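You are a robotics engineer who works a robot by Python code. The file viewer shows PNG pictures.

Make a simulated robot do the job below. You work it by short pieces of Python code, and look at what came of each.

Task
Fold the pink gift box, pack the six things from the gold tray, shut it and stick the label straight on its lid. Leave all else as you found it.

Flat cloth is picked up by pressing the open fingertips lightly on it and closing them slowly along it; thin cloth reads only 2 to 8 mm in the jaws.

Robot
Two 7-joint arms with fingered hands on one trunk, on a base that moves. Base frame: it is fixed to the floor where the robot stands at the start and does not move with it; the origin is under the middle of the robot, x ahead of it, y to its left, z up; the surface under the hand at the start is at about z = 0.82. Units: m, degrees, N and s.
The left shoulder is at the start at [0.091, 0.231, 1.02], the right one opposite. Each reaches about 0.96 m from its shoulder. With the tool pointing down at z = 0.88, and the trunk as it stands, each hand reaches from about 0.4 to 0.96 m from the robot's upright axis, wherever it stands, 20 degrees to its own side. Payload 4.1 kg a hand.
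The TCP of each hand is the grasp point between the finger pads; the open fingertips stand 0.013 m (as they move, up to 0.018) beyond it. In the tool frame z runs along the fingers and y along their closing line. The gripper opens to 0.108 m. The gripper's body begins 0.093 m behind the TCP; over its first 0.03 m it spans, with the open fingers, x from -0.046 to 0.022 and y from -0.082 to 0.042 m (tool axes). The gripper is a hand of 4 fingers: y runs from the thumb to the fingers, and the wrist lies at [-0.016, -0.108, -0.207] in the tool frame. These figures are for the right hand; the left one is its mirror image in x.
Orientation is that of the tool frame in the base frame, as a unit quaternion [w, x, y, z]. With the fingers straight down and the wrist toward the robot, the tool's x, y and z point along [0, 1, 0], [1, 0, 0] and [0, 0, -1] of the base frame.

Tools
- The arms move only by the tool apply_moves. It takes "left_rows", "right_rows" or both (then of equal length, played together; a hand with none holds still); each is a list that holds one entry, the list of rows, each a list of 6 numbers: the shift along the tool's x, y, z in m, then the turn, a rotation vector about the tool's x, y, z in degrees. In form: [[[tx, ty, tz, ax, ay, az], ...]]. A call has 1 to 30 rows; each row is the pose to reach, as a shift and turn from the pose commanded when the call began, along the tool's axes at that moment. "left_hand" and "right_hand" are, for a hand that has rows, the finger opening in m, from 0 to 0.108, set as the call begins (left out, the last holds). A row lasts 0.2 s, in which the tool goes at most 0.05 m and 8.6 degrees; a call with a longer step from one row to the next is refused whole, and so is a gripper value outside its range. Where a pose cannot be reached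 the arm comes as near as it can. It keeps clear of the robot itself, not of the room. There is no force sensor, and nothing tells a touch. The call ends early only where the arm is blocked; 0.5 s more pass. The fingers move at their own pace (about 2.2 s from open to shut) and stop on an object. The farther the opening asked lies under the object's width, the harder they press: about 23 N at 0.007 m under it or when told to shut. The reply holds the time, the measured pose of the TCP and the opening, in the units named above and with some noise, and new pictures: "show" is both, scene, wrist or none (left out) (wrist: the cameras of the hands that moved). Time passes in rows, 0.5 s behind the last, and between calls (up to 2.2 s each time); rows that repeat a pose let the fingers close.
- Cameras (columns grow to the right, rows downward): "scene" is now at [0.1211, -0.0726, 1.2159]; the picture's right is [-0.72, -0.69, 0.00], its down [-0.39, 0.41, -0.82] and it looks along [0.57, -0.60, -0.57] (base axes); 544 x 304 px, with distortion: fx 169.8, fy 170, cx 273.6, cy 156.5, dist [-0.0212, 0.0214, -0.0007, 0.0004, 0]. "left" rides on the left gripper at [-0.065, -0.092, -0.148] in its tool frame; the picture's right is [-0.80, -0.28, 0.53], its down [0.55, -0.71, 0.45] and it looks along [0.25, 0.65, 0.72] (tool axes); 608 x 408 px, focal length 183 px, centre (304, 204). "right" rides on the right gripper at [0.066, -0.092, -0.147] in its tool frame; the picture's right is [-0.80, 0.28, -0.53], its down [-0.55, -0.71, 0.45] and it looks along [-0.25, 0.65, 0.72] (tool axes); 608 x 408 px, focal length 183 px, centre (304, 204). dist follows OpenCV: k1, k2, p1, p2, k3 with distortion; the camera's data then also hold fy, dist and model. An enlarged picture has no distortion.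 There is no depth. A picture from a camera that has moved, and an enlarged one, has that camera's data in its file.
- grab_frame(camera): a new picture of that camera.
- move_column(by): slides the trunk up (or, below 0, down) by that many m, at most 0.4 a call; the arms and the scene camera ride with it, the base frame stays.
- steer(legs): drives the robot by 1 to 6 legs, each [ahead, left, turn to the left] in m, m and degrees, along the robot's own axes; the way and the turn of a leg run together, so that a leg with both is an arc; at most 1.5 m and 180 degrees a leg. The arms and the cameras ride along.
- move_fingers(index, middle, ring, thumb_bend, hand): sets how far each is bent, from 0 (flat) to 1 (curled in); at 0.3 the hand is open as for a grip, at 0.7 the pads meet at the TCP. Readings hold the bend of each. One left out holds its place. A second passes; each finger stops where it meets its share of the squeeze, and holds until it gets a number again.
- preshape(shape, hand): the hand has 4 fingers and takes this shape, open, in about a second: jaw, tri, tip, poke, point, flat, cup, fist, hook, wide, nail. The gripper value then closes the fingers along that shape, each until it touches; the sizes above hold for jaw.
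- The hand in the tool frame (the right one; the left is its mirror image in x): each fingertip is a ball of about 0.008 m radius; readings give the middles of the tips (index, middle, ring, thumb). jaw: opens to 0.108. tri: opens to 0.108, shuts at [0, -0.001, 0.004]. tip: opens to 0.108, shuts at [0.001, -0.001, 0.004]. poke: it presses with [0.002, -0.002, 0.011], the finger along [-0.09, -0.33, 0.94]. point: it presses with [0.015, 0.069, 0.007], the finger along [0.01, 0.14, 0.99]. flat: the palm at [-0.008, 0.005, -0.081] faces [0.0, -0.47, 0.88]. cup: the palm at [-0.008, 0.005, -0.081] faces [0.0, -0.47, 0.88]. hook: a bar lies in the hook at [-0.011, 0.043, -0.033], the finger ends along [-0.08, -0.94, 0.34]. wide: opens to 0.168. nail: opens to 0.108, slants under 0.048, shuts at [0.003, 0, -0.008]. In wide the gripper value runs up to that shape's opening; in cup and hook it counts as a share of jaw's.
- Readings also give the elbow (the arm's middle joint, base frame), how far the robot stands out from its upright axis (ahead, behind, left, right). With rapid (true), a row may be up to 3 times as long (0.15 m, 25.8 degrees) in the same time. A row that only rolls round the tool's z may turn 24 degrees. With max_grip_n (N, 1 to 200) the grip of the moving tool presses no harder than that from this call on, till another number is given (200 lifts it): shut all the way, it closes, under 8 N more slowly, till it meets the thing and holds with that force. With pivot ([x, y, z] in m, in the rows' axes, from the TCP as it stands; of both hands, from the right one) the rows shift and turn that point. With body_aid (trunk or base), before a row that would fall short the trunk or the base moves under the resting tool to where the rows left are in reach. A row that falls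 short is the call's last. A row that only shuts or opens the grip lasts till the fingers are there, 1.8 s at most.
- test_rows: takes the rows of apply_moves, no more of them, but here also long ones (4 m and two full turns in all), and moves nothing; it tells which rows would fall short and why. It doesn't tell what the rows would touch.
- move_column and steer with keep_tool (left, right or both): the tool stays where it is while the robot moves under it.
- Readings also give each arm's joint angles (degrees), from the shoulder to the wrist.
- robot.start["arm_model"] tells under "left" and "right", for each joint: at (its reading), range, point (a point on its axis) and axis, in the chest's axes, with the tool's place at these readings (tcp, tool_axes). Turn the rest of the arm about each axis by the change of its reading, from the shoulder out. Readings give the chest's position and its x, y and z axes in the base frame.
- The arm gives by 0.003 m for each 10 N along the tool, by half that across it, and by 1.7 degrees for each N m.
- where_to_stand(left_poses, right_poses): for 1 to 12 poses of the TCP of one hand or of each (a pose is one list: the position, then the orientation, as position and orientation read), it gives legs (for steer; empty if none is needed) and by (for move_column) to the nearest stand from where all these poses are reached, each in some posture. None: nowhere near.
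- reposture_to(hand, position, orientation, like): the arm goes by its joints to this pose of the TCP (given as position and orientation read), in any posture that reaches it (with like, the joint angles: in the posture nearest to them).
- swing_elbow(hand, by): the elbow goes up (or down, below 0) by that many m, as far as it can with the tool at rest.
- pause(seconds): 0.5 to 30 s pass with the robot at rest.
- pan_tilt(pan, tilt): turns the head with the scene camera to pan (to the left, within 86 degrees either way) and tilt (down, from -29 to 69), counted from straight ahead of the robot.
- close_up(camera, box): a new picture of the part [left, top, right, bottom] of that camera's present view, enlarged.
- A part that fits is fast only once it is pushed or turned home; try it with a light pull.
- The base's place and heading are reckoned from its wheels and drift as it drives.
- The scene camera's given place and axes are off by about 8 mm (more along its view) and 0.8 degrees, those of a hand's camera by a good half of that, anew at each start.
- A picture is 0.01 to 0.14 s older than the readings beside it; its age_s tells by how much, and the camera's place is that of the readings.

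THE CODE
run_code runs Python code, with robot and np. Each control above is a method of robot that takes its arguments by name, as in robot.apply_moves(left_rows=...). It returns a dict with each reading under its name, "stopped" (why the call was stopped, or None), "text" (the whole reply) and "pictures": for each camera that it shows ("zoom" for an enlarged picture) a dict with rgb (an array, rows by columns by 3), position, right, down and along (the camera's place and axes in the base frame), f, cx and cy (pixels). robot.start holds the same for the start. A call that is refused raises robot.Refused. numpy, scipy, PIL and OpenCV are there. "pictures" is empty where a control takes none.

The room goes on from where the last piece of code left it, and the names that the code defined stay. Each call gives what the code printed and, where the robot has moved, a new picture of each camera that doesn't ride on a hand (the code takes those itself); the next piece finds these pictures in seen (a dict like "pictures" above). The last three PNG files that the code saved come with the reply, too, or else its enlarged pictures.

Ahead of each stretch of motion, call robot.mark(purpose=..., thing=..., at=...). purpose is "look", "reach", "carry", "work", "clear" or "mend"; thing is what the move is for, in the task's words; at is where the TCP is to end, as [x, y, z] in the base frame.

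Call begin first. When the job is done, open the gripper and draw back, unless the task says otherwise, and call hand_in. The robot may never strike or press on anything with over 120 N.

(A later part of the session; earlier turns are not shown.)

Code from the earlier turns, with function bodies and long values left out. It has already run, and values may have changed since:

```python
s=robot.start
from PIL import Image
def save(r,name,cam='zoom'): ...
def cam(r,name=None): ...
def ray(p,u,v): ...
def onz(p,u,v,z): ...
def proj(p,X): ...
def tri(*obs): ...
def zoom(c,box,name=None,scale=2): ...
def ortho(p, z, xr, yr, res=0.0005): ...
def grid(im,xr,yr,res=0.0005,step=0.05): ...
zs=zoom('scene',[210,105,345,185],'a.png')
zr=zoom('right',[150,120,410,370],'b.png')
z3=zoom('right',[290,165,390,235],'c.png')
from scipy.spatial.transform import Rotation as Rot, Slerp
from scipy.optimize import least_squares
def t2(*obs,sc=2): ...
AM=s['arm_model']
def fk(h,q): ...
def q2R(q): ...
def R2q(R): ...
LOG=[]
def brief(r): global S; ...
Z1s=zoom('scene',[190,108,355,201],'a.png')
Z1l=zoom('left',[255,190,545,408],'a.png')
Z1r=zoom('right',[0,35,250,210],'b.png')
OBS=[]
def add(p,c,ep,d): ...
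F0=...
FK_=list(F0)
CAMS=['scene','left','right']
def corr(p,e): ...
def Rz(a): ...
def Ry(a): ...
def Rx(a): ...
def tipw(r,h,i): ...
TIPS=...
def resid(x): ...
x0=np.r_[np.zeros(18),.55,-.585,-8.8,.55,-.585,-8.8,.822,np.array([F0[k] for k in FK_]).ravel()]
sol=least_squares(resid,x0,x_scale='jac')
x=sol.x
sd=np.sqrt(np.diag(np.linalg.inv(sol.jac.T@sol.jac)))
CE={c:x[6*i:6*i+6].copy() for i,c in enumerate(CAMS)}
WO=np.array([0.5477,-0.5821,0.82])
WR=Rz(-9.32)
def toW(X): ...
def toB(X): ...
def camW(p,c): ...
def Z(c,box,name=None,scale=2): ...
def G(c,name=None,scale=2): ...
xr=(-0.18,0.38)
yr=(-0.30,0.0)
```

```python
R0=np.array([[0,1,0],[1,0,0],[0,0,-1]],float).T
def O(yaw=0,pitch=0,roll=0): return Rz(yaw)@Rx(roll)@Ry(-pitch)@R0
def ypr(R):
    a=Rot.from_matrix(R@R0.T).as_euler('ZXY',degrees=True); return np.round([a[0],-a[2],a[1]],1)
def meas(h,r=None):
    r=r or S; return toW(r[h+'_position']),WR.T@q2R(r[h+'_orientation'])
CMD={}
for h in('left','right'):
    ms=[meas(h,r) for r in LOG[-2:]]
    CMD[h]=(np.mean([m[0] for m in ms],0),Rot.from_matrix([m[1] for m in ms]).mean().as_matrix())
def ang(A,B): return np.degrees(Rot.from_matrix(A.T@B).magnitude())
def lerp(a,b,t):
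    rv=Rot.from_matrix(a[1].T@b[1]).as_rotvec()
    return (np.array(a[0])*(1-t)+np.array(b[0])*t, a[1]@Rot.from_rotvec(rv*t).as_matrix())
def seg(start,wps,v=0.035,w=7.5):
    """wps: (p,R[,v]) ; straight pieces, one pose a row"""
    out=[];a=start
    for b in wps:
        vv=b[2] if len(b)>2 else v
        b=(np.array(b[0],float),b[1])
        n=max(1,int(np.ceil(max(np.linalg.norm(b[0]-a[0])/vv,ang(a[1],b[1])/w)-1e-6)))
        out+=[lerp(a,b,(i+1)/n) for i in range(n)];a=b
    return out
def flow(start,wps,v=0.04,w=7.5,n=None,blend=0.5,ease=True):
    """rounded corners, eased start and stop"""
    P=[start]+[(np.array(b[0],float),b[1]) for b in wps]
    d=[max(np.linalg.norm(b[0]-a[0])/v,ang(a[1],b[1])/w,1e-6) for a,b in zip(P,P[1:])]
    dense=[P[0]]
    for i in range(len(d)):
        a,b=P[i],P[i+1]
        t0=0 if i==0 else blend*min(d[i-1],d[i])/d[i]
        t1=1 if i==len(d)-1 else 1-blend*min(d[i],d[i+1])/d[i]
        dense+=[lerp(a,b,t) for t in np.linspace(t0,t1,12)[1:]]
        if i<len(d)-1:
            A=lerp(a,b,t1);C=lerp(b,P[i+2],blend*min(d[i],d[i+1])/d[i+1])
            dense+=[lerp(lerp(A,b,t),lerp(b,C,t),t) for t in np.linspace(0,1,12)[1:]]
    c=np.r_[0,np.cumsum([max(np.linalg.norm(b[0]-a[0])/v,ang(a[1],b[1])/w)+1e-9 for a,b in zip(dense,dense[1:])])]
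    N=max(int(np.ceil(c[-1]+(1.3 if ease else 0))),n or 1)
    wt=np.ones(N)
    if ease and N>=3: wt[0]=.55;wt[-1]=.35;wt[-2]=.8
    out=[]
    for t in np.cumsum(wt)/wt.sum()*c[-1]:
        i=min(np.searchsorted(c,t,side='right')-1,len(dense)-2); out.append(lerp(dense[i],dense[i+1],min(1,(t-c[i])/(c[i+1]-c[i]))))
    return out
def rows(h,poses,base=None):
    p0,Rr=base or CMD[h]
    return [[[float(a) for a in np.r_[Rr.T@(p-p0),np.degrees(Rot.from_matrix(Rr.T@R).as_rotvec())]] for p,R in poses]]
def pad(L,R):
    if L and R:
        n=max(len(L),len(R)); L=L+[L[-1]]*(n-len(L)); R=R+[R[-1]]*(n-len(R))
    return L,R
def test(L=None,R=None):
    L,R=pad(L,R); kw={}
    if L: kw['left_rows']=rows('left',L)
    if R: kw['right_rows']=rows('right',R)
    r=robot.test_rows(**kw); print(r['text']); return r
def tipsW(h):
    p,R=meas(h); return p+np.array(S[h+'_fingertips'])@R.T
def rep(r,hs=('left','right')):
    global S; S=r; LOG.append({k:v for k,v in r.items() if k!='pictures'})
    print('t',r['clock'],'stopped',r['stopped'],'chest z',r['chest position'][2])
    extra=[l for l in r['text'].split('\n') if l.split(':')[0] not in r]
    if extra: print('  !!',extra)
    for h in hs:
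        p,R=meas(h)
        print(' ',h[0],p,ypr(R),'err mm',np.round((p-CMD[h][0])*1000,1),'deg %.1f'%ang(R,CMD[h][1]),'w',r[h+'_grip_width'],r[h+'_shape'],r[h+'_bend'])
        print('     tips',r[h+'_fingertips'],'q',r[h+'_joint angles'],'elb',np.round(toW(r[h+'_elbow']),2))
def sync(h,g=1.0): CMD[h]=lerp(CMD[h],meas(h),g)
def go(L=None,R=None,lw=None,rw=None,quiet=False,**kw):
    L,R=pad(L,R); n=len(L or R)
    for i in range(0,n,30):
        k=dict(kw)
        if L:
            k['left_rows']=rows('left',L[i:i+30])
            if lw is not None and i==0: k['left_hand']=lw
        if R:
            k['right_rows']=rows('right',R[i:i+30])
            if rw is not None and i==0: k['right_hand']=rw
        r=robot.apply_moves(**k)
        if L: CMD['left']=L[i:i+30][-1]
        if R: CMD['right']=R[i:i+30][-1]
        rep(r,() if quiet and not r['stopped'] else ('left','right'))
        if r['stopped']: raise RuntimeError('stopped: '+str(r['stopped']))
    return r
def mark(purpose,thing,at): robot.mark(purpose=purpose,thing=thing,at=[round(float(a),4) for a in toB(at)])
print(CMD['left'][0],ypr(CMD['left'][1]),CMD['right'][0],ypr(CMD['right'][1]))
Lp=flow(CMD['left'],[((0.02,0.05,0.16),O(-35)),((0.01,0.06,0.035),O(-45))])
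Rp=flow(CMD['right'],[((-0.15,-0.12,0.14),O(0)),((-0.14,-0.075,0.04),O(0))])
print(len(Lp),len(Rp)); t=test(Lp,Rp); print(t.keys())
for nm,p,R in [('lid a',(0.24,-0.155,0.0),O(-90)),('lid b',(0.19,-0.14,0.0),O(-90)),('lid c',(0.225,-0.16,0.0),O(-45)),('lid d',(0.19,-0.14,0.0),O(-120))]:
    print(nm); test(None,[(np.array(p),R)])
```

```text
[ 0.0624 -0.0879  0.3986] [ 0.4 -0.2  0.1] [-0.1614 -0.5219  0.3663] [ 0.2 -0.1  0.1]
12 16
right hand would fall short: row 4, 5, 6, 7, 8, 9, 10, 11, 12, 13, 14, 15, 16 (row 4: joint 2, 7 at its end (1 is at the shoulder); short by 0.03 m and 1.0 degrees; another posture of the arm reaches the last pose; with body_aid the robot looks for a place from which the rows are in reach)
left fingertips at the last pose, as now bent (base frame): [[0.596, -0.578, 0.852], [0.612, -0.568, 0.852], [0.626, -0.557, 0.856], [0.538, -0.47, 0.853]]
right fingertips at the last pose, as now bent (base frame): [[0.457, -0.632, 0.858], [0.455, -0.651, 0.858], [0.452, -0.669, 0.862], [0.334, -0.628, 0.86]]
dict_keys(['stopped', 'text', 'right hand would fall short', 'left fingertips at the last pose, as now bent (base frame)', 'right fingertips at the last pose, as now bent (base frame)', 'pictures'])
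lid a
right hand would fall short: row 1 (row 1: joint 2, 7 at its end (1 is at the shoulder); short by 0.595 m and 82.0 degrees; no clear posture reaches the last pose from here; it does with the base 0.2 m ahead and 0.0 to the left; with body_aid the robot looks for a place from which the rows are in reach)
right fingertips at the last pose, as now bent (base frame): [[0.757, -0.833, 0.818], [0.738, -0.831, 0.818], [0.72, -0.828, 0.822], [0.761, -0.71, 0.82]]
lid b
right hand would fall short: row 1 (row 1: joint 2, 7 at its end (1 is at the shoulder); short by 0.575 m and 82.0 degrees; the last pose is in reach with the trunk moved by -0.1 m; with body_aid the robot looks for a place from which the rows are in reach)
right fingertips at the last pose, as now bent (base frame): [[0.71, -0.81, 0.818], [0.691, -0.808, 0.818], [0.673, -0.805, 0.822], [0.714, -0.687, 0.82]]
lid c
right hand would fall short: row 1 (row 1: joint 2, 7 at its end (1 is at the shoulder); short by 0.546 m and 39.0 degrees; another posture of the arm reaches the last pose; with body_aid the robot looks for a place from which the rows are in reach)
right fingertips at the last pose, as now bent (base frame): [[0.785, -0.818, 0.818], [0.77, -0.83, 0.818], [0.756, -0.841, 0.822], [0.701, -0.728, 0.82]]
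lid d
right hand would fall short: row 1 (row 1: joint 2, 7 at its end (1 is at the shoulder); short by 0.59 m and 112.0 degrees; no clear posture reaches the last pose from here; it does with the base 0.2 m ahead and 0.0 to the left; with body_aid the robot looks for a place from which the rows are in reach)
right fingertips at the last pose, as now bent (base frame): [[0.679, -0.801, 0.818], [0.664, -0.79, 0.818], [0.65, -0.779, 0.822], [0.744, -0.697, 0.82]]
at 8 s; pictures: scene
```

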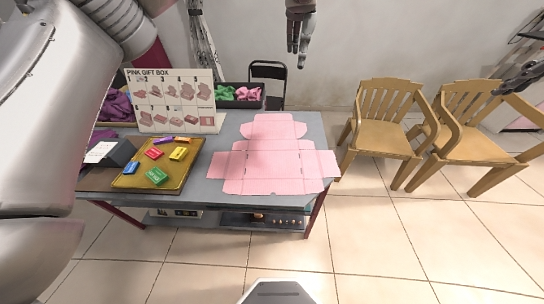

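```python
TOFF={}
for h in('left','right'):
    p,R,pts=fk(h,s[h+'_joint angles']); C=np.array(s['chest axes']).T
    TOFF[h]=(C@R).T@(np.array(s[h+'_position'])-(C@p+s['chest position']))
print(TOFF)
AX={h:np.array(AM[h]['axis'])/np.linalg.norm(AM[h]['axis'],axis=1)[:,None] for h in AM}
PT={h:np.array(AM[h]['point']) for h in AM}
def rodr(a,t):
    K=np.array([[0,-a[2],a[1]],[a[2],0,-a[0]],[-a[1],a[0],0]]); return np.eye(3)+np.sin(t)*K+(1-np.cos(t))*K@K
def chestW(dz=0,dxy=(0,0)):
    return toW(S['chest position'])+[dxy[0],dxy[1],dz], WR.T@np.array(S['chest axes']).T
def fkW(h,q,ch=None):
    t,R=ch or chestW(); pts=[];axs=[]
    for i in range(7):
        p=PT[h][i]; pts.append(R@p+t); axs.append(R@AX[h][i])
        Ri=rodr(AX[h][i],np.radians(q[i]-AM[h]['at'][i])); t=R@(p-Ri@p)+t; R=R@Ri
    Rt=R@np.array(AM[h]['tool_axes']).T
    return R@np.array(AM[h]['tcp'])+t+Rt@TOFF[h],Rt,np.array(pts),np.array(axs)
RNG=np.array(AM['left']['range'])
def ik(h,pose,q0,ch=None,it=60,center=0.0):
    q=np.array(q0,float); ch=ch or chestW()
    for k in range(it):
        p,R,pts,axs=fkW(h,q,ch)
        e=np.r_[pose[0]-p,0.25*Rot.from_matrix(pose[1]@R.T).as_rotvec()]
        if np.linalg.norm(e)<3e-4 and (center==0 or k>15): break
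        J=np.vstack([np.cross(axs,p-pts).T,0.25*axs.T])
        Ji=J.T@np.linalg.inv(J@J.T+1e-4*np.eye(6))
        dq=Ji@e
        if center:
            z=(q-RNG.mean(1))/(np.ptp(RNG,axis=1)/2); dq+=(np.eye(7)-np.linalg.pinv(J)@J)@(-center*z**5)
        dq=np.degrees(dq); dq*=min(1,20/max(1e-9,np.abs(dq).max())); q=np.clip(q+dq,RNG[:,0],RNG[:,1])
    return q,np.linalg.norm(e),pts
def margin(q): return np.minimum(q-RNG[:,0],RNG[:,1]-q).min()
def sols(h,pose,ch=None,n=40,seed=0):
    rg=np.random.default_rng(seed); out=[]
    for i in range(n):
        q,e,pts=ik(h,pose,rg.uniform(RNG[:,0],RNG[:,1]),ch,it=120,center=0.5)
        if e<2e-3 and not any(np.abs(q-o[0]).max()<25 for o in out): out.append((q,pts))
    return out
for nm,p,R in [('front',(-0.14,-0.075,0.01),O(0)),('front45',(-0.14,-0.075,0.05),O(0,40)),('lid',(0.22,-0.16,0.0),O(-45)),('lid up',(0.06,-0.13,0.12),O(-90,0,-0)),('shake',(0.06,-0.13,0.12),Ry(-75)@O(-90,-20)),('wing',(0,-0.25,0.01),O(-90,-20)),('wing in',(0,-0.12,0.04),O(-90))]:
    print(nm)
    for q,pts in sols('right',(np.array(p),R)): print('   ',np.round(q),'m',round(margin(q)),'elb',np.round(pts[3],2))
```

```text
{'left': array([-0.0019,  0.0036,  0.0029]), 'right': array([-0.0036,  0.0042,  0.0021])}
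front
    [  81.   39.  -94.  125. -141.   85.  -68.] m 19 elb [-0.15 -0.37  0.36]
    [  67.   41. -101.  137.   21.  -94.  118.] m 7 elb [-0.19 -0.42  0.28]
    [  21.   19.  -56.  131.   -5. -109.   62.] m 6 elb [-0.37 -0.34  0.03]
    [   6.   -5.  -39.  126.  -24. -103.   29.] m 12 elb [-0.48 -0.2  -0.  ]
front45
    [ 111.  -13. -138.  126. -137.  108.    5.] m 7 elb [-0.21 -0.01  0.43]
    [   7.   25.  -49.  143.  139.   81. -130.] m 1 elb [-0.47 -0.39  0.02]
    [  8.  23. -66. 126. -56. -80.  70.] m 18 elb [-0.47 -0.38  0.01]
    [-16.   2. -46. 125. -60. -51.  47.] m 19 elb [-0.62 -0.24 -0.  ]
lid
    [  81.   19.  -88.   32. -119.   67.  -95.] m 30 elb [-0.14 -0.25  0.33]
    [ 73. -18.  74.  30. -92. -58.  61.] m 5 elb [-0.2  -0.08  0.25]
    [  59.   -9.   30.   54.  133.   77. -137.] m 14 elb [-0.2  -0.15  0.18]
    [ 77.  22. -93.  56.  54. -73. 108.] m 42 elb [-0.14 -0.27  0.3 ]
    [ 60.  -6.  -0.  36. -29. -77.  69.] m 17 elb [-0.2  -0.15  0.19]
    [  95.  -16.  130.   56.   57.   36. -141.] m 7 elb [-0.18 -0.06  0.35]
    [ 59.   4. -29.  42.  -3. -82.  78.] m 27 elb [-0.19 -0.2   0.19]
    [ 63. -12.  26.  32. -52. -70.  64.] m 11 elb [-0.2  -0.12  0.21]
lid up
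    [ 105.   25. -117.   62.  -78.   91.  -41.] m 24 elb [-0.14 -0.24  0.48]
    [ 107.   26. -115.   87.  103.  -89.  162.] m 10 elb [-0.15 -0.25  0.5 ]
shake
    [  74.   40. -111.  116.   -1. -105. -143.] m 10 elb [-0.17 -0.4   0.32]
    [ 13.  -0. -29. 105. -52. -66. 138.] m 23 elb [-0.43 -0.23  0.  ]
    [ 13.   3. -16. 122. 144.  69. -62.] m 20 elb [-0.42 -0.26  0.  ]
    [ 105.   22. -129.  109. -149.   93.   57.] m 15 elb [-0.14 -0.23  0.47]
wing
    [  87.   52. -106.   85.  -91.   72.  -39.] m 41 elb [-0.18 -0.44  0.42]
    [  41.  -22.   40.  107.  122.  111. -134.] m 1 elb [-0.3 -0.1  0.1]
    [ 76.  55. -92. 109.  76. -83. 162.] m 10 elb [-0.2  -0.47  0.37]
    [  44.  -23.   32.   87.  -53. -108.   67.] m 0 elb [-0.29 -0.09  0.12]
wing in
    [  99.   24. -115.   72.  -83.   88.  -27.] m 27 elb [-0.13 -0.25  0.44]
at 8 s; pictures: none, as the robot has not moved
```

```python
def repost(h,p,R,like):
    r=robot.reposture_to(hand=h,position=[float(a) for a in toB(p)],orientation=R2q(WR@R),like=[float(a) for a in like])
    CMD[h]=(np.array(p,float),R); rep(r); return r
tp=(np.array([-0.135,-0.17,0.20]),O(-5))
q,e,pts=ik('right',tp,[90,35,-95,115,-130,85,-65],center=0.3); print(q,e,pts[3])
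mark('reach','pink gift box front wall',tp[0])
r=repost('right',*tp,q)
r=robot.preshape(shape='nail',hand='right'); rep(r,('right',))
```

```text
[ 103.4488   65.6428  -90.7822  135.2225 -114.1191   77.6399  -78.1784] 6.570389173078786e-09 [-0.2441 -0.4797  0.5363]
t 12.5 stopped None chest z 1.1932
  l [ 0.0619 -0.0874  0.3992] [ 0.4 -0.2  0.1] err mm [-0.5  0.4  0.7] deg 0.0 w 0.1077 jaw [0.3, 0.3, 0.3, 0.3]
     tips [[-0.0092, 0.0611, 0.0034], [0.0102, 0.0628, 0.004], [0.0276, 0.0624, 0.0005], [0.0067, -0.0611, 0.0028]] q [106.9, 29.7, -63.8, 69.8, -108.8, 90.8, -118.9] elb [-0.16  0.24  0.54]
  r [-0.1328 -0.1711  0.1989] [-5.1 -0.1  0.2] err mm [ 2.2 -1.1 -1.1] deg 0.3 w 0.1076 jaw [0.3, 0.3, 0.3, 0.3]
     tips [[0.0085, 0.0616, 0.0042], [-0.01, 0.0618, 0.0041], [-0.0282, 0.0623, -0.0002], [-0.0068, -0.0607, 0.0022]] q [100.2, 66.5, -87.9, 135.4, -115.0, 79.0, -79.5] elb [-0.25 -0.49  0.53]
t 13.4 stopped None chest z 1.1932
  r [-0.1326 -0.1712  0.199 ] [-5.1 -0.1  0.2] err mm [ 2.4 -1.2 -1. ] deg 0.3 w 0.1039 nail [0.32, 0.92, 0.92, 0.31]
     tips [[0.0011, 0.0575, 0.0051], [-0.01, -0.0033, -0.0493], [-0.0269, -0.0082, -0.0546], [-0.0068, -0.0607, 0.0022]] q [100.2, 66.6, -87.9, 135.4, -115.0, 79.0, -79.6] elb [-0.25 -0.48  0.53]
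at 13 s; pictures: scene
```

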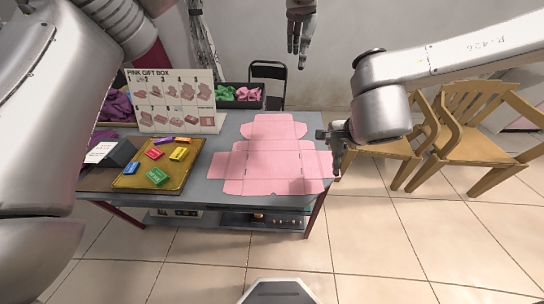

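```python
sync('right')
Lp=flow(CMD['left'],[((0.02,0.04,0.16),O(-35)),((0.005,0.06,0.03),O(-45))])
Rp=flow(CMD['right'],[((-0.14,-0.09,0.10),O(0)),((-0.145,-0.075,0.03),O(0))],n=len(Lp))
t=test(Lp,Rp)
if 'short' not in t['text']:
    mark('reach','pink gift box front wall',Rp[-1][0])
    go(Lp,Rp,lw=0.06,rw=0.04)
    A=Z('right',[230,130,410,330],'a.png'); B=G('left','b.png'); C=Z('scene',[225,135,335,215],'c.png')
```

```text
every row is in reach
left fingertips at the last pose, as now bent (base frame): [[0.591, -0.577, 0.847], [0.607, -0.567, 0.847], [0.621, -0.557, 0.851], [0.533, -0.469, 0.848]]
right fingertips at the last pose, as now bent (base frame): [[0.447, -0.64, 0.846], [0.385, -0.641, 0.9], [0.378, -0.657, 0.907], [0.329, -0.629, 0.849]]
t 16.9 stopped None chest z 1.1894
  l [0.004  0.0617 0.0299] [-45.    0.1  -0. ] err mm [-1.   1.7 -0.1] deg 0.1 w 0.0596 jaw [0.48, 0.48, 0.48, 0.48]
     tips [[-0.0092, 0.0376, 0.0039], [0.0106, 0.0369, 0.0037], [0.0274, 0.0381, -0.0002], [0.0043, -0.0375, 0.0035]] q [64.9, 50.4, -71.6, 95.4, -111.8, 44.9, -162.8] elb [-0.21  0.44  0.31]
  r [-0.1477 -0.0747  0.0306] [-0.1  0.4 -0.2] err mm [-2.7  0.3  0.6] deg 0.5 w 0.0392 nail [0.62, 0.93, 0.95, 0.29]
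     tips [[0.0009, 0.0266, -0.008], [-0.0098, -0.0035, -0.0505], [-0.0263, -0.0082, -0.0593], [-0.0014, -0.0283, -0.0086]] q [85.6, 39.1, -95.9, 128.1, -138.5, 85.0, -64.1] elb [-0.15 -0.37  0.39]
at 17 s; pictures: scene, a.png, b.png, c.png
```

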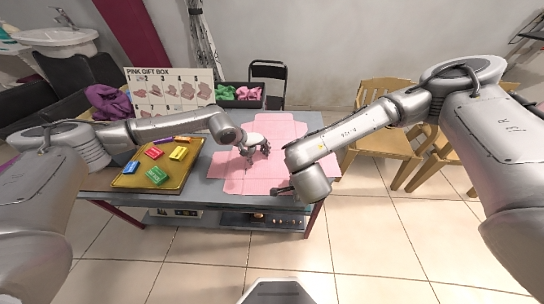

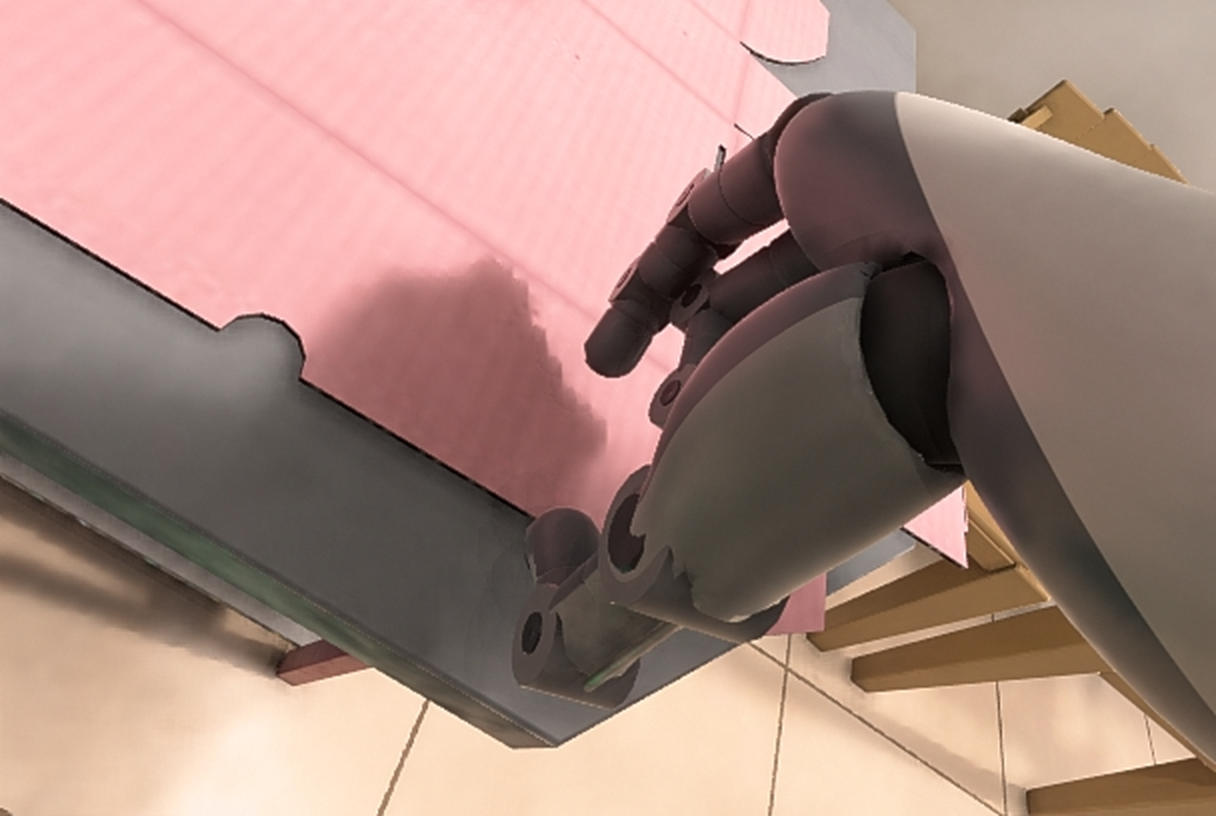

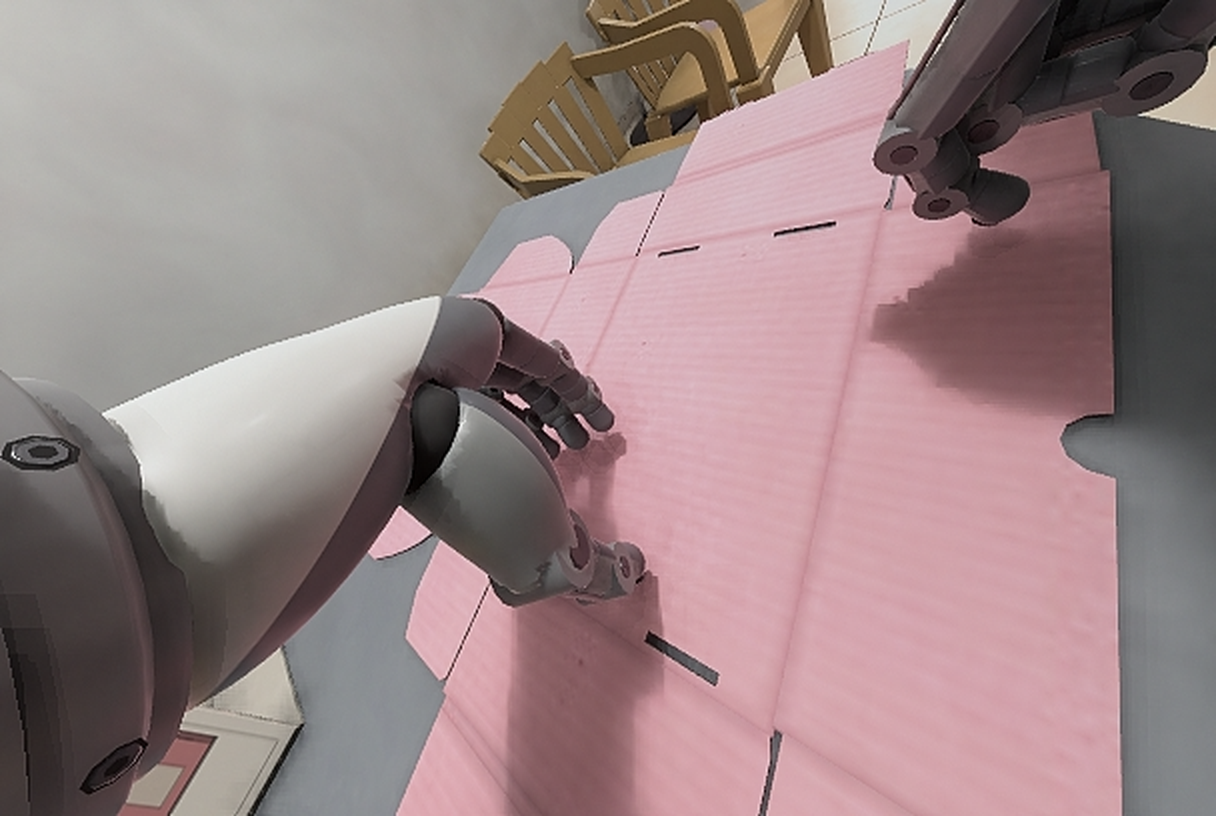

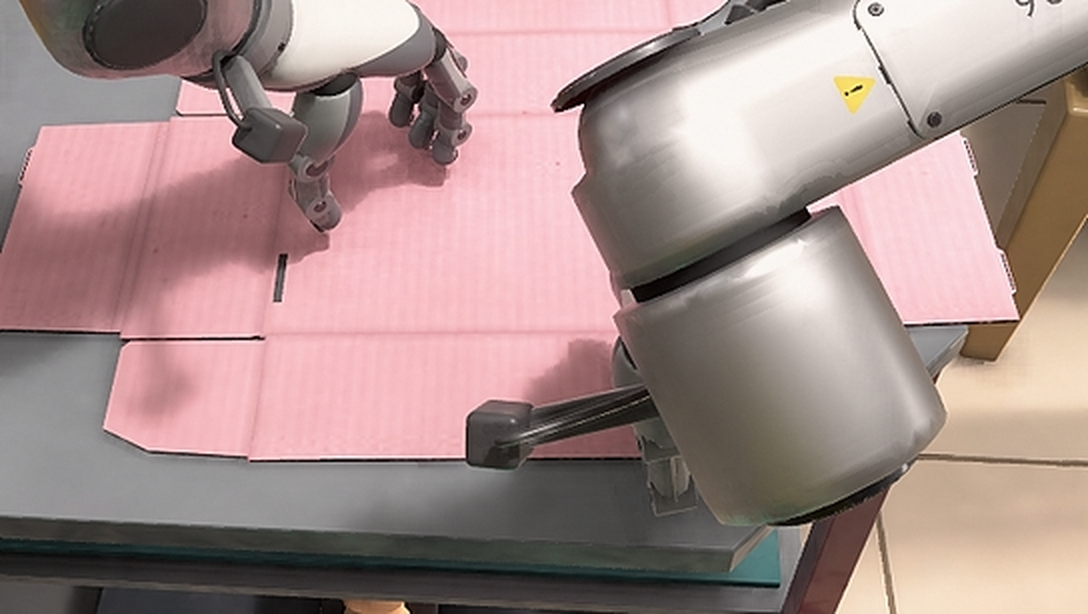

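```python
A=Z('left',[425,40,535,125],'a.png'); B=Z('right',[285,205,350,262],'b.png'); C=Z('left',[500,0,608,75],'c.png')
print(tipsW('right'), proj(A,tipsW('right'))*2, proj(B,tipsW('right'))*2)
```

```text
[[-0.1211 -0.0738  0.0388]
 [-0.1515 -0.0843  0.0811]
 [-0.1563 -0.1008  0.0899]
 [-0.176  -0.076   0.039 ]] [[ 810.4276  600.5809]
 [1957.1685 -460.6429]
 [2250.4121 -981.6522]
 [2265.2208  328.2822]] [[ 620.4862  180.7007]
 [1083.3901  394.3547]
 [1409.6916  565.0227]
 [ 444.665   876.496 ]]
at 17 s; pictures: a.png, b.png, c.png
```

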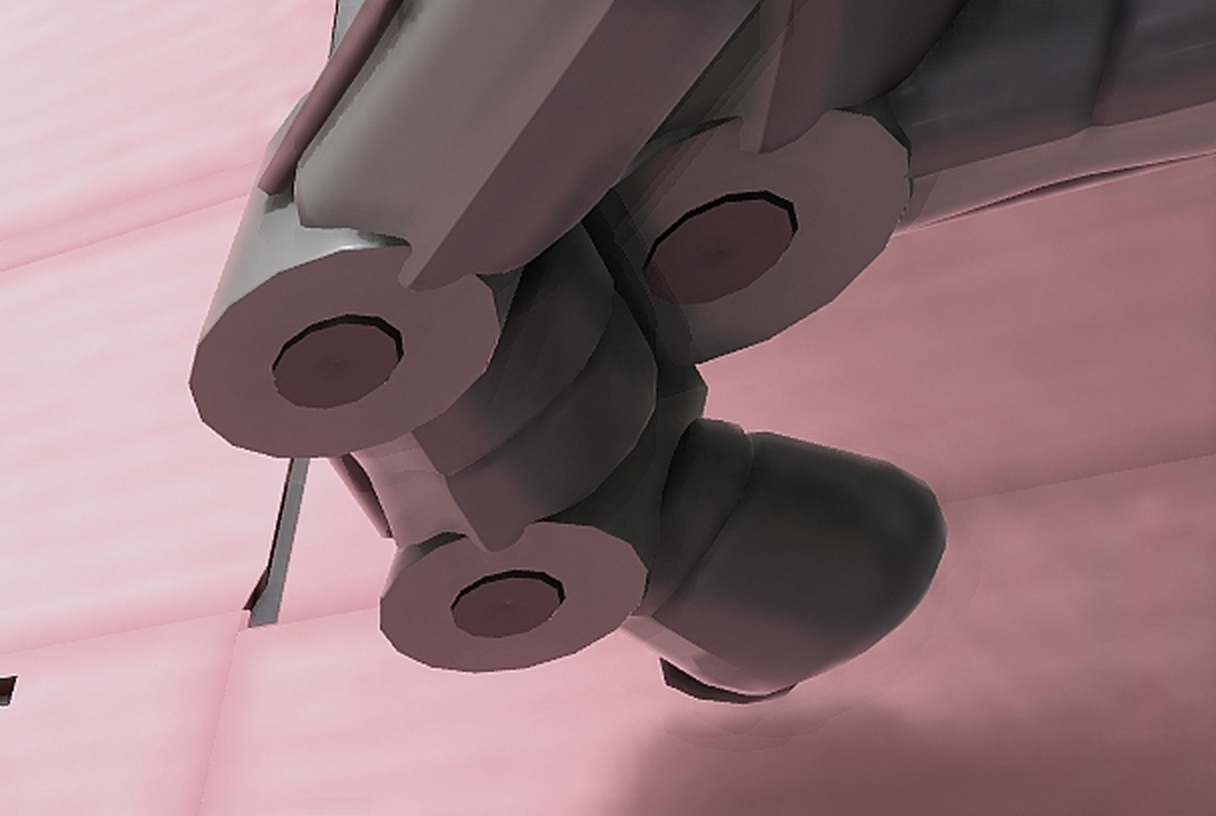

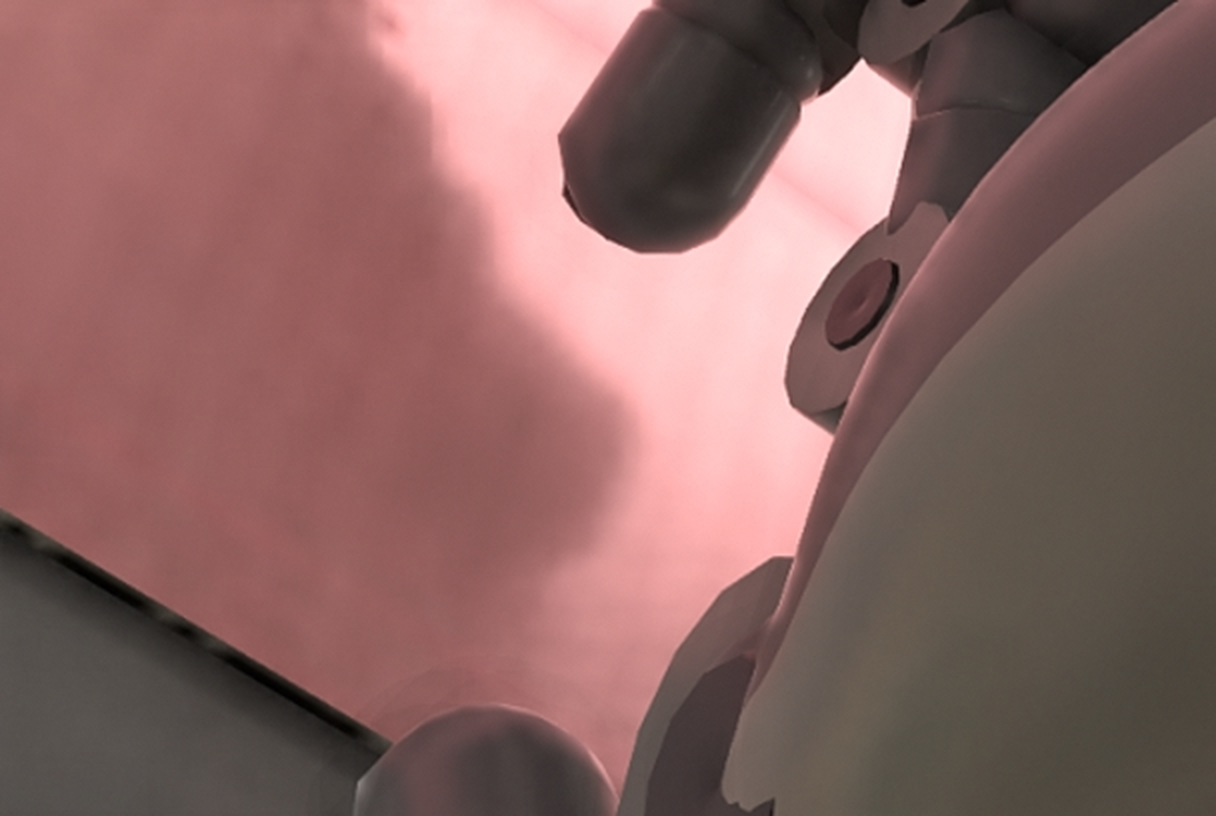

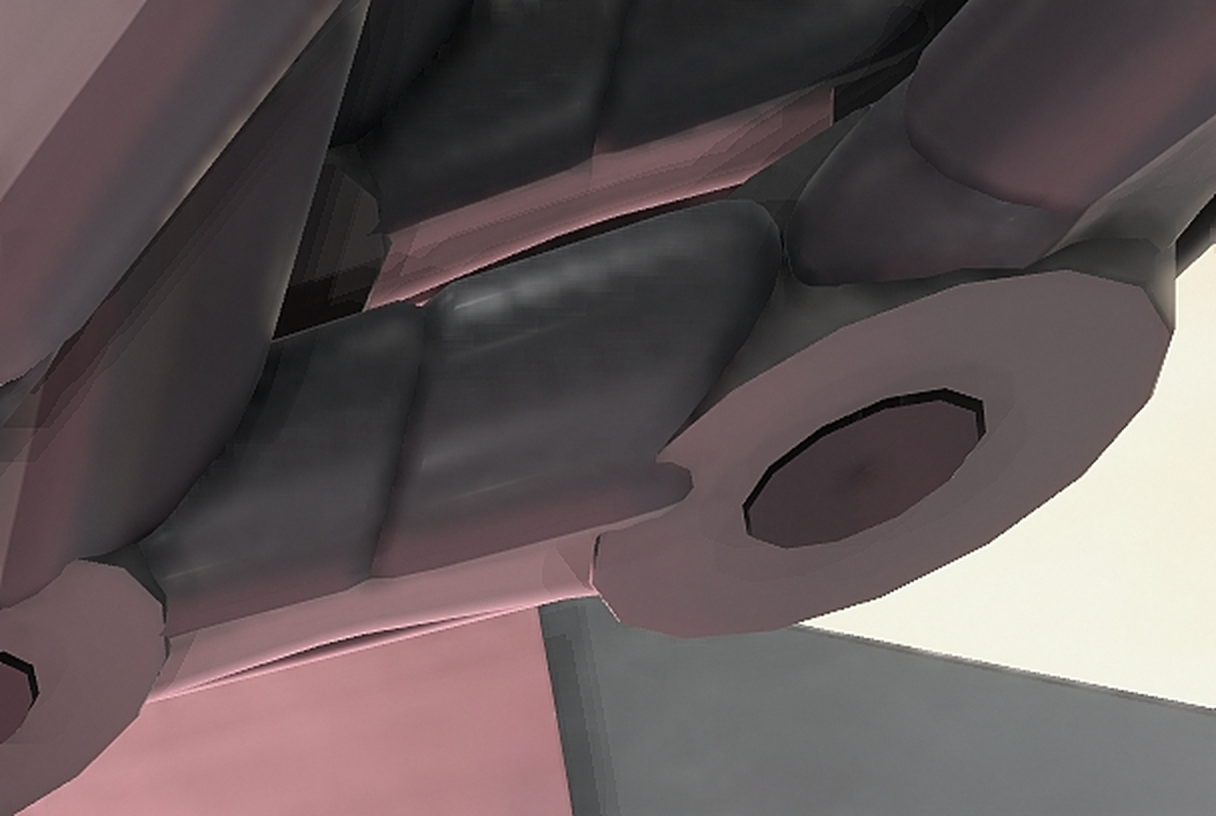

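```python
CMD['right']=(CMD['right'][0]+[-0.0024,0.001,0.001],Rot.from_matrix([CMD['right'][1],meas('right')[1]]).mean().as_matrix())
def at(X,R,tip): return (np.array(X,float)-R@np.array(tip),R)
THN=np.array([-0.0014,-0.0283,-0.0086]); IXN=np.array([0.0009,0.0266,-0.008])
Lp=seg(CMD['left'],[((0.005,0.06,0.017),O(-45),0.008),((0.005,0.06,0.011),O(-45),0.003)])
Rp=seg(CMD['right'],[at((-0.165,-0.07,0.013),O(0,7),THN)+(0.015,),at((-0.164,-0.07,0.0075),O(0,7),THN)+(0.003,)])
mark('reach','pink gift box front wall',Rp[-1][0])
go(Lp,Rp); print(tipsW('left'),tipsW('right'))
A=Z('right',[260,200,400,310],'a.png')
```

```text
t 18.2 stopped None chest z 1.1909
  l [0.0059 0.061  0.0165] [-45.2   0.3   0. ] err mm [0.9 1.  5.5] deg 0.3 w 0.0602 jaw [0.48, 0.48, 0.48, 0.48]
     tips [[-0.0076, 0.0372, 0.0052], [0.0106, 0.0369, 0.0037], [0.0274, 0.0381, -0.0002], [0.0043, -0.0375, 0.0035]] q [63.8, 49.5, -72.1, 94.2, -113.0, 43.6, -163.1] elb [-0.21  0.44  0.3 ]
  r [-0.1364 -0.0686  0.0036] [0.1 6.7 0. ] err mm [-1.5  0.   1.2] deg 0.4 w 0.0395 nail [0.62, 0.93, 0.95, 0.3]
     tips [[0.0009, 0.0266, -0.008], [-0.0098, -0.0035, -0.0505], [-0.0263, -0.0082, -0.0593], [-0.0014, -0.0283, -0.0086]] q [82.4, 35.5, -99.1, 127.2, -149.1, 88.8, -60.4] elb [-0.14 -0.35  0.36]
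[[ 0.0268  0.0292  0.0115]
 [ 0.0395  0.0423  0.013 ]
 [ 0.0522  0.0533  0.0169]
 [-0.0175  0.0906  0.0128]] [[-0.1109 -0.0676  0.0146]
 [-0.1457 -0.0785  0.0533]
 [-0.1514 -0.095   0.0615]
 [-0.1655 -0.0701  0.0089]]
at 18 s; pictures: scene, a.png
```

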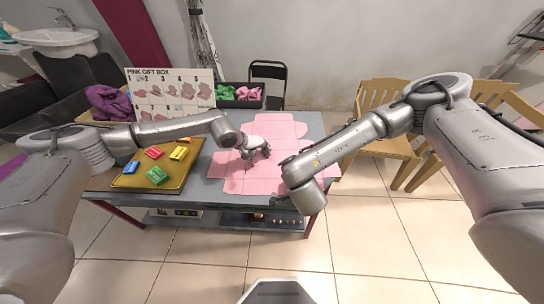

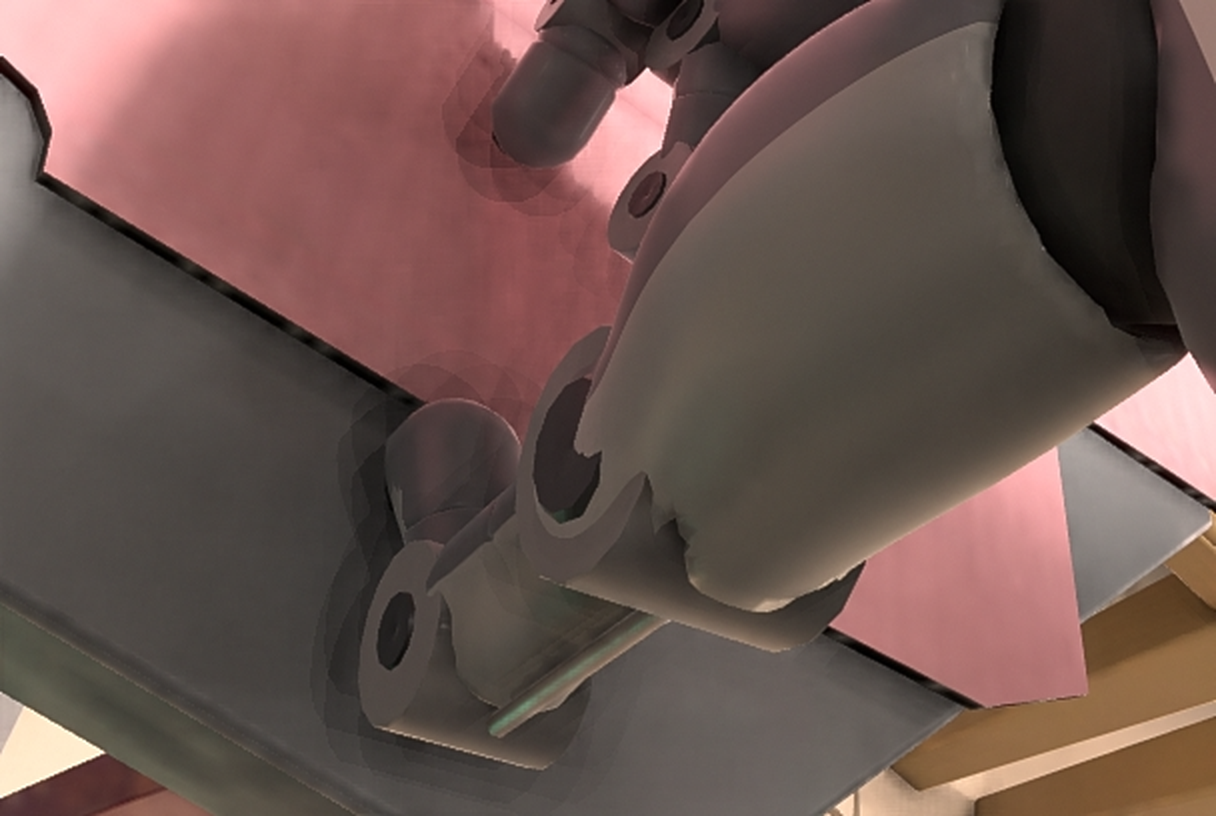

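```python
Rp=seg(CMD['right'],[at((-0.162,-0.07,0.0062),O(0,7),THN)+(0.003,),at((-0.153,-0.07,0.0062),O(0,7),THN)+(0.003,)])
mark('work','pink gift box front wall',Rp[-1][0])
go(None,Rp); print(tipsW('right'))
A=Z('right',[260,200,400,310],'a.png'); B=Z('left',[425,0,608,125],'b.png')
```

```text
t 19.4 stopped None chest z 1.1892
  l [0.0056 0.061  0.0168] [-45.    0.    0.1] err mm [0.6 1.  5.8] deg 0.1 w 0.0601 jaw [0.48, 0.48, 0.48, 0.48]
     tips [[-0.0085, 0.0379, 0.0037], [0.0103, 0.0381, 0.0041], [0.0274, 0.0381, -0.0002], [0.0043, -0.0375, 0.0035]] q [63.9, 49.4, -72.2, 94.0, -112.7, 43.8, -163.3] elb [-0.21  0.43  0.3 ]
  r [-0.1264 -0.0683  0.0032] [0.3 6.2 0.2] err mm [-2.5  0.3  2.1] deg 0.9 w 0.042 nail [0.62, 0.93, 0.95, 0.27]
     tips [[0.0009, 0.0266, -0.008], [-0.0098, -0.0035, -0.0505], [-0.0263, -0.0082, -0.0593], [-0.0023, -0.0325, -0.0092]] q [82.8, 36.2, -99.0, 125.6, -148.4, 86.6, -61.6] elb [-0.14 -0.35  0.37]
[[-0.1008 -0.0673  0.0141]
 [-0.1353 -0.0783  0.053 ]
 [-0.1409 -0.0949  0.0611]
 [-0.1597 -0.0708  0.0088]]
at 19 s; pictures: scene, a.png, b.png
```

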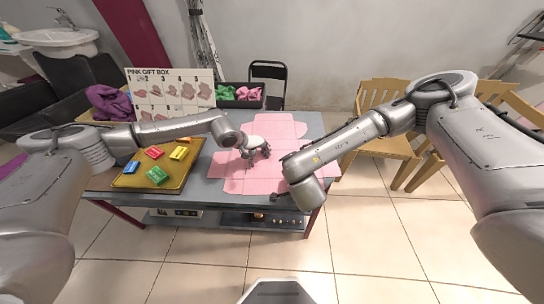

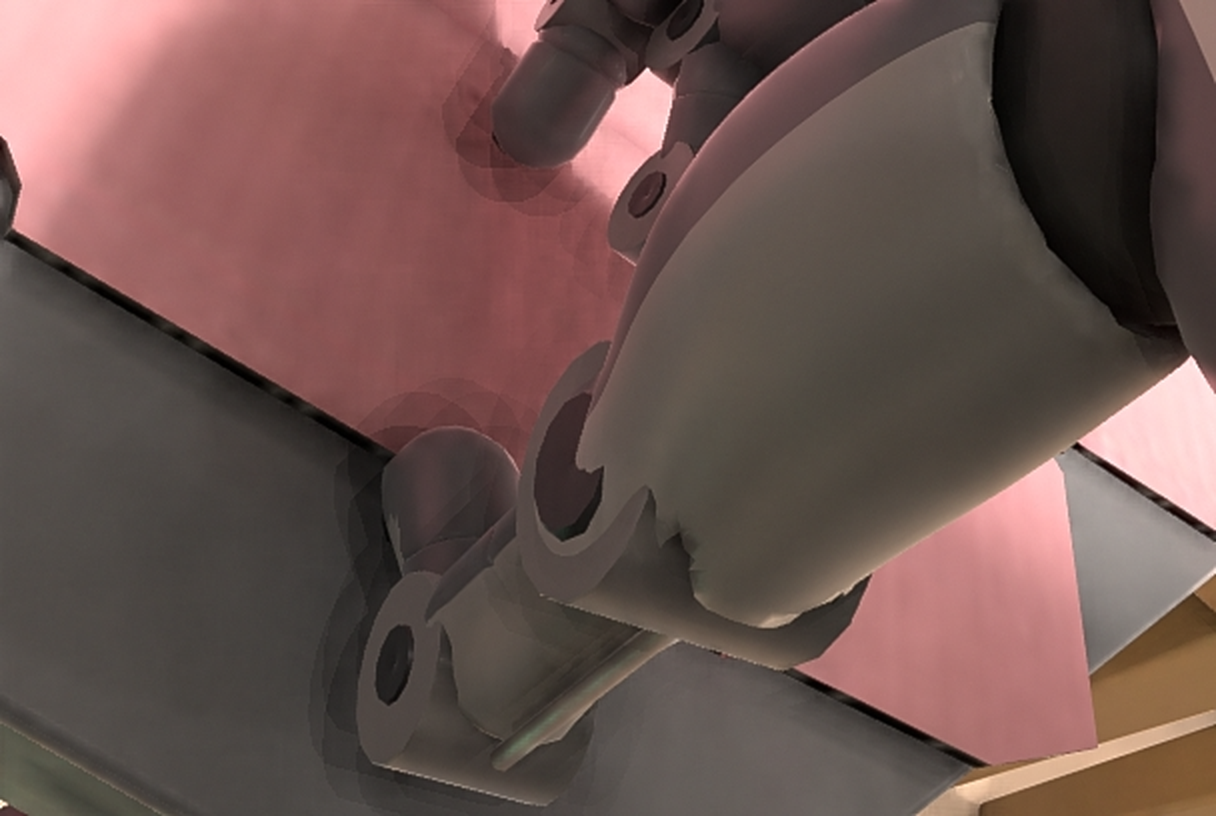

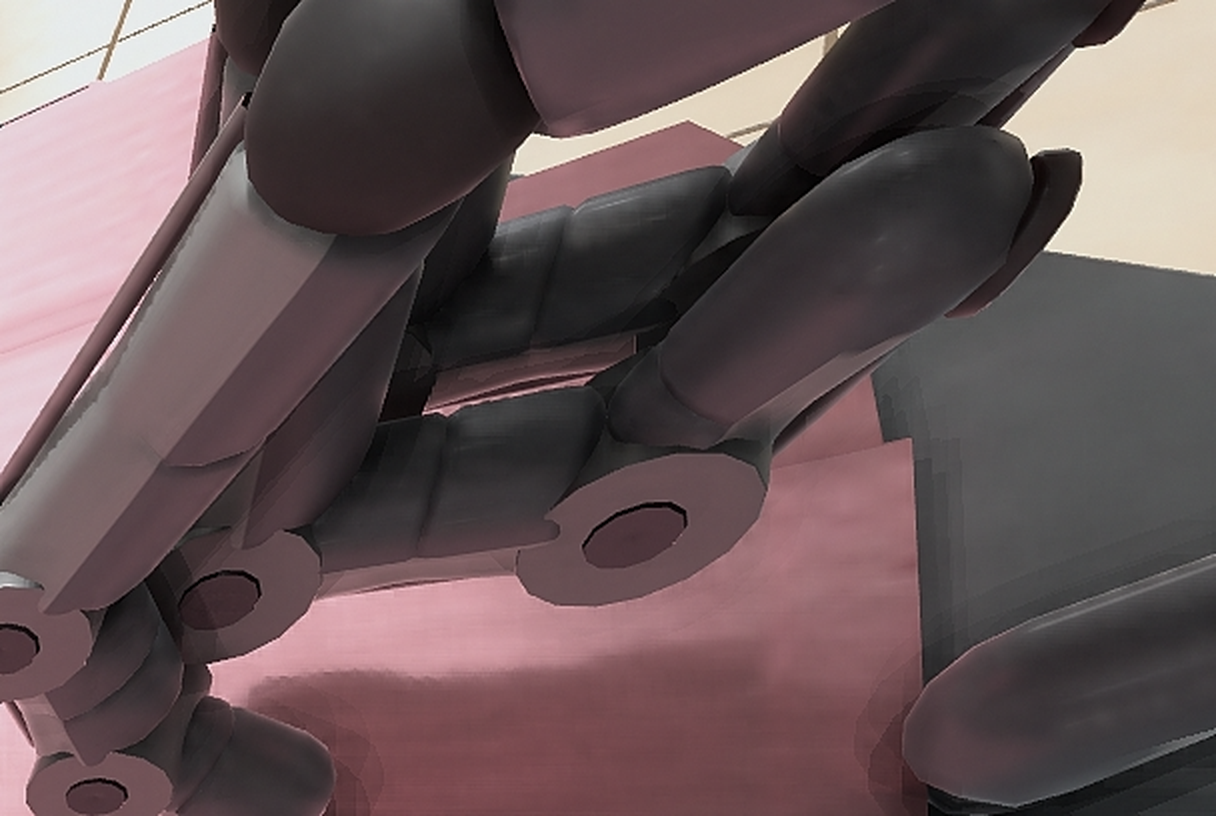

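```python
def fw(th,r,off,v):  # point by the front wall: angle, radius, offset to the outside
    t=np.radians(th); return np.array([-0.0795-r*np.cos(t)-off*np.sin(t),v,0.0025+r*np.sin(t)-off*np.cos(t)])
Rp=seg(CMD['right'],[at((-0.150,-0.07,0.0068),O(0,7),THN)+(0.002,)])
Rp+=[at(fw(a,0.072,-0.005,-0.07),O(0,7),THN) for a in(2,5,9,14)]
mark('work','pink gift box front wall',Rp[-1][0])
go(None,Rp); print(tipsW('right'))
A=Z('right',[260,200,400,310],'a.png'); B=Z('left',[425,0,608,125],'b.png'); C=Z('scene',[215,150,315,210],'c.png')
```

```text
t 21.1 stopped None chest z 1.189
  l [0.0063 0.0607 0.0157] [-45.    0.1   0.1] err mm [1.3 0.7 4.7] deg 0.2 w 0.0607 jaw [0.48, 0.47, 0.48, 0.46]
     tips [[-0.0085, 0.0379, 0.0037], [0.0084, 0.0376, 0.004], [0.0274, 0.0381, -0.0002], [0.0041, -0.0374, 0.0031]] q [63.9, 49.5, -72.1, 94.2, -113.1, 43.8, -162.9] elb [-0.21  0.44  0.3 ]
  r [-0.1194 -0.0704  0.0194] [0.1 6.7 0.1] err mm [-0.4 -1.8 -0.3] deg 0.3 w 0.0393 nail [0.62, 0.93, 0.95, 0.3]
     tips [[0.0009, 0.0266, -0.008], [-0.0098, -0.0035, -0.0505], [-0.0263, -0.0082, -0.0593], [-0.0011, -0.028, -0.0088]] q [84.6, 37.2, -97.9, 126.1, -146.5, 86.5, -62.4] elb [-0.15 -0.36  0.38]
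[[-0.0939 -0.0694  0.0305]
 [-0.1288 -0.0803  0.0691]
 [-0.1344 -0.0968  0.0773]
 [-0.1482 -0.0715  0.0248]]
at 21 s; pictures: scene, a.png, b.png, c.png
```

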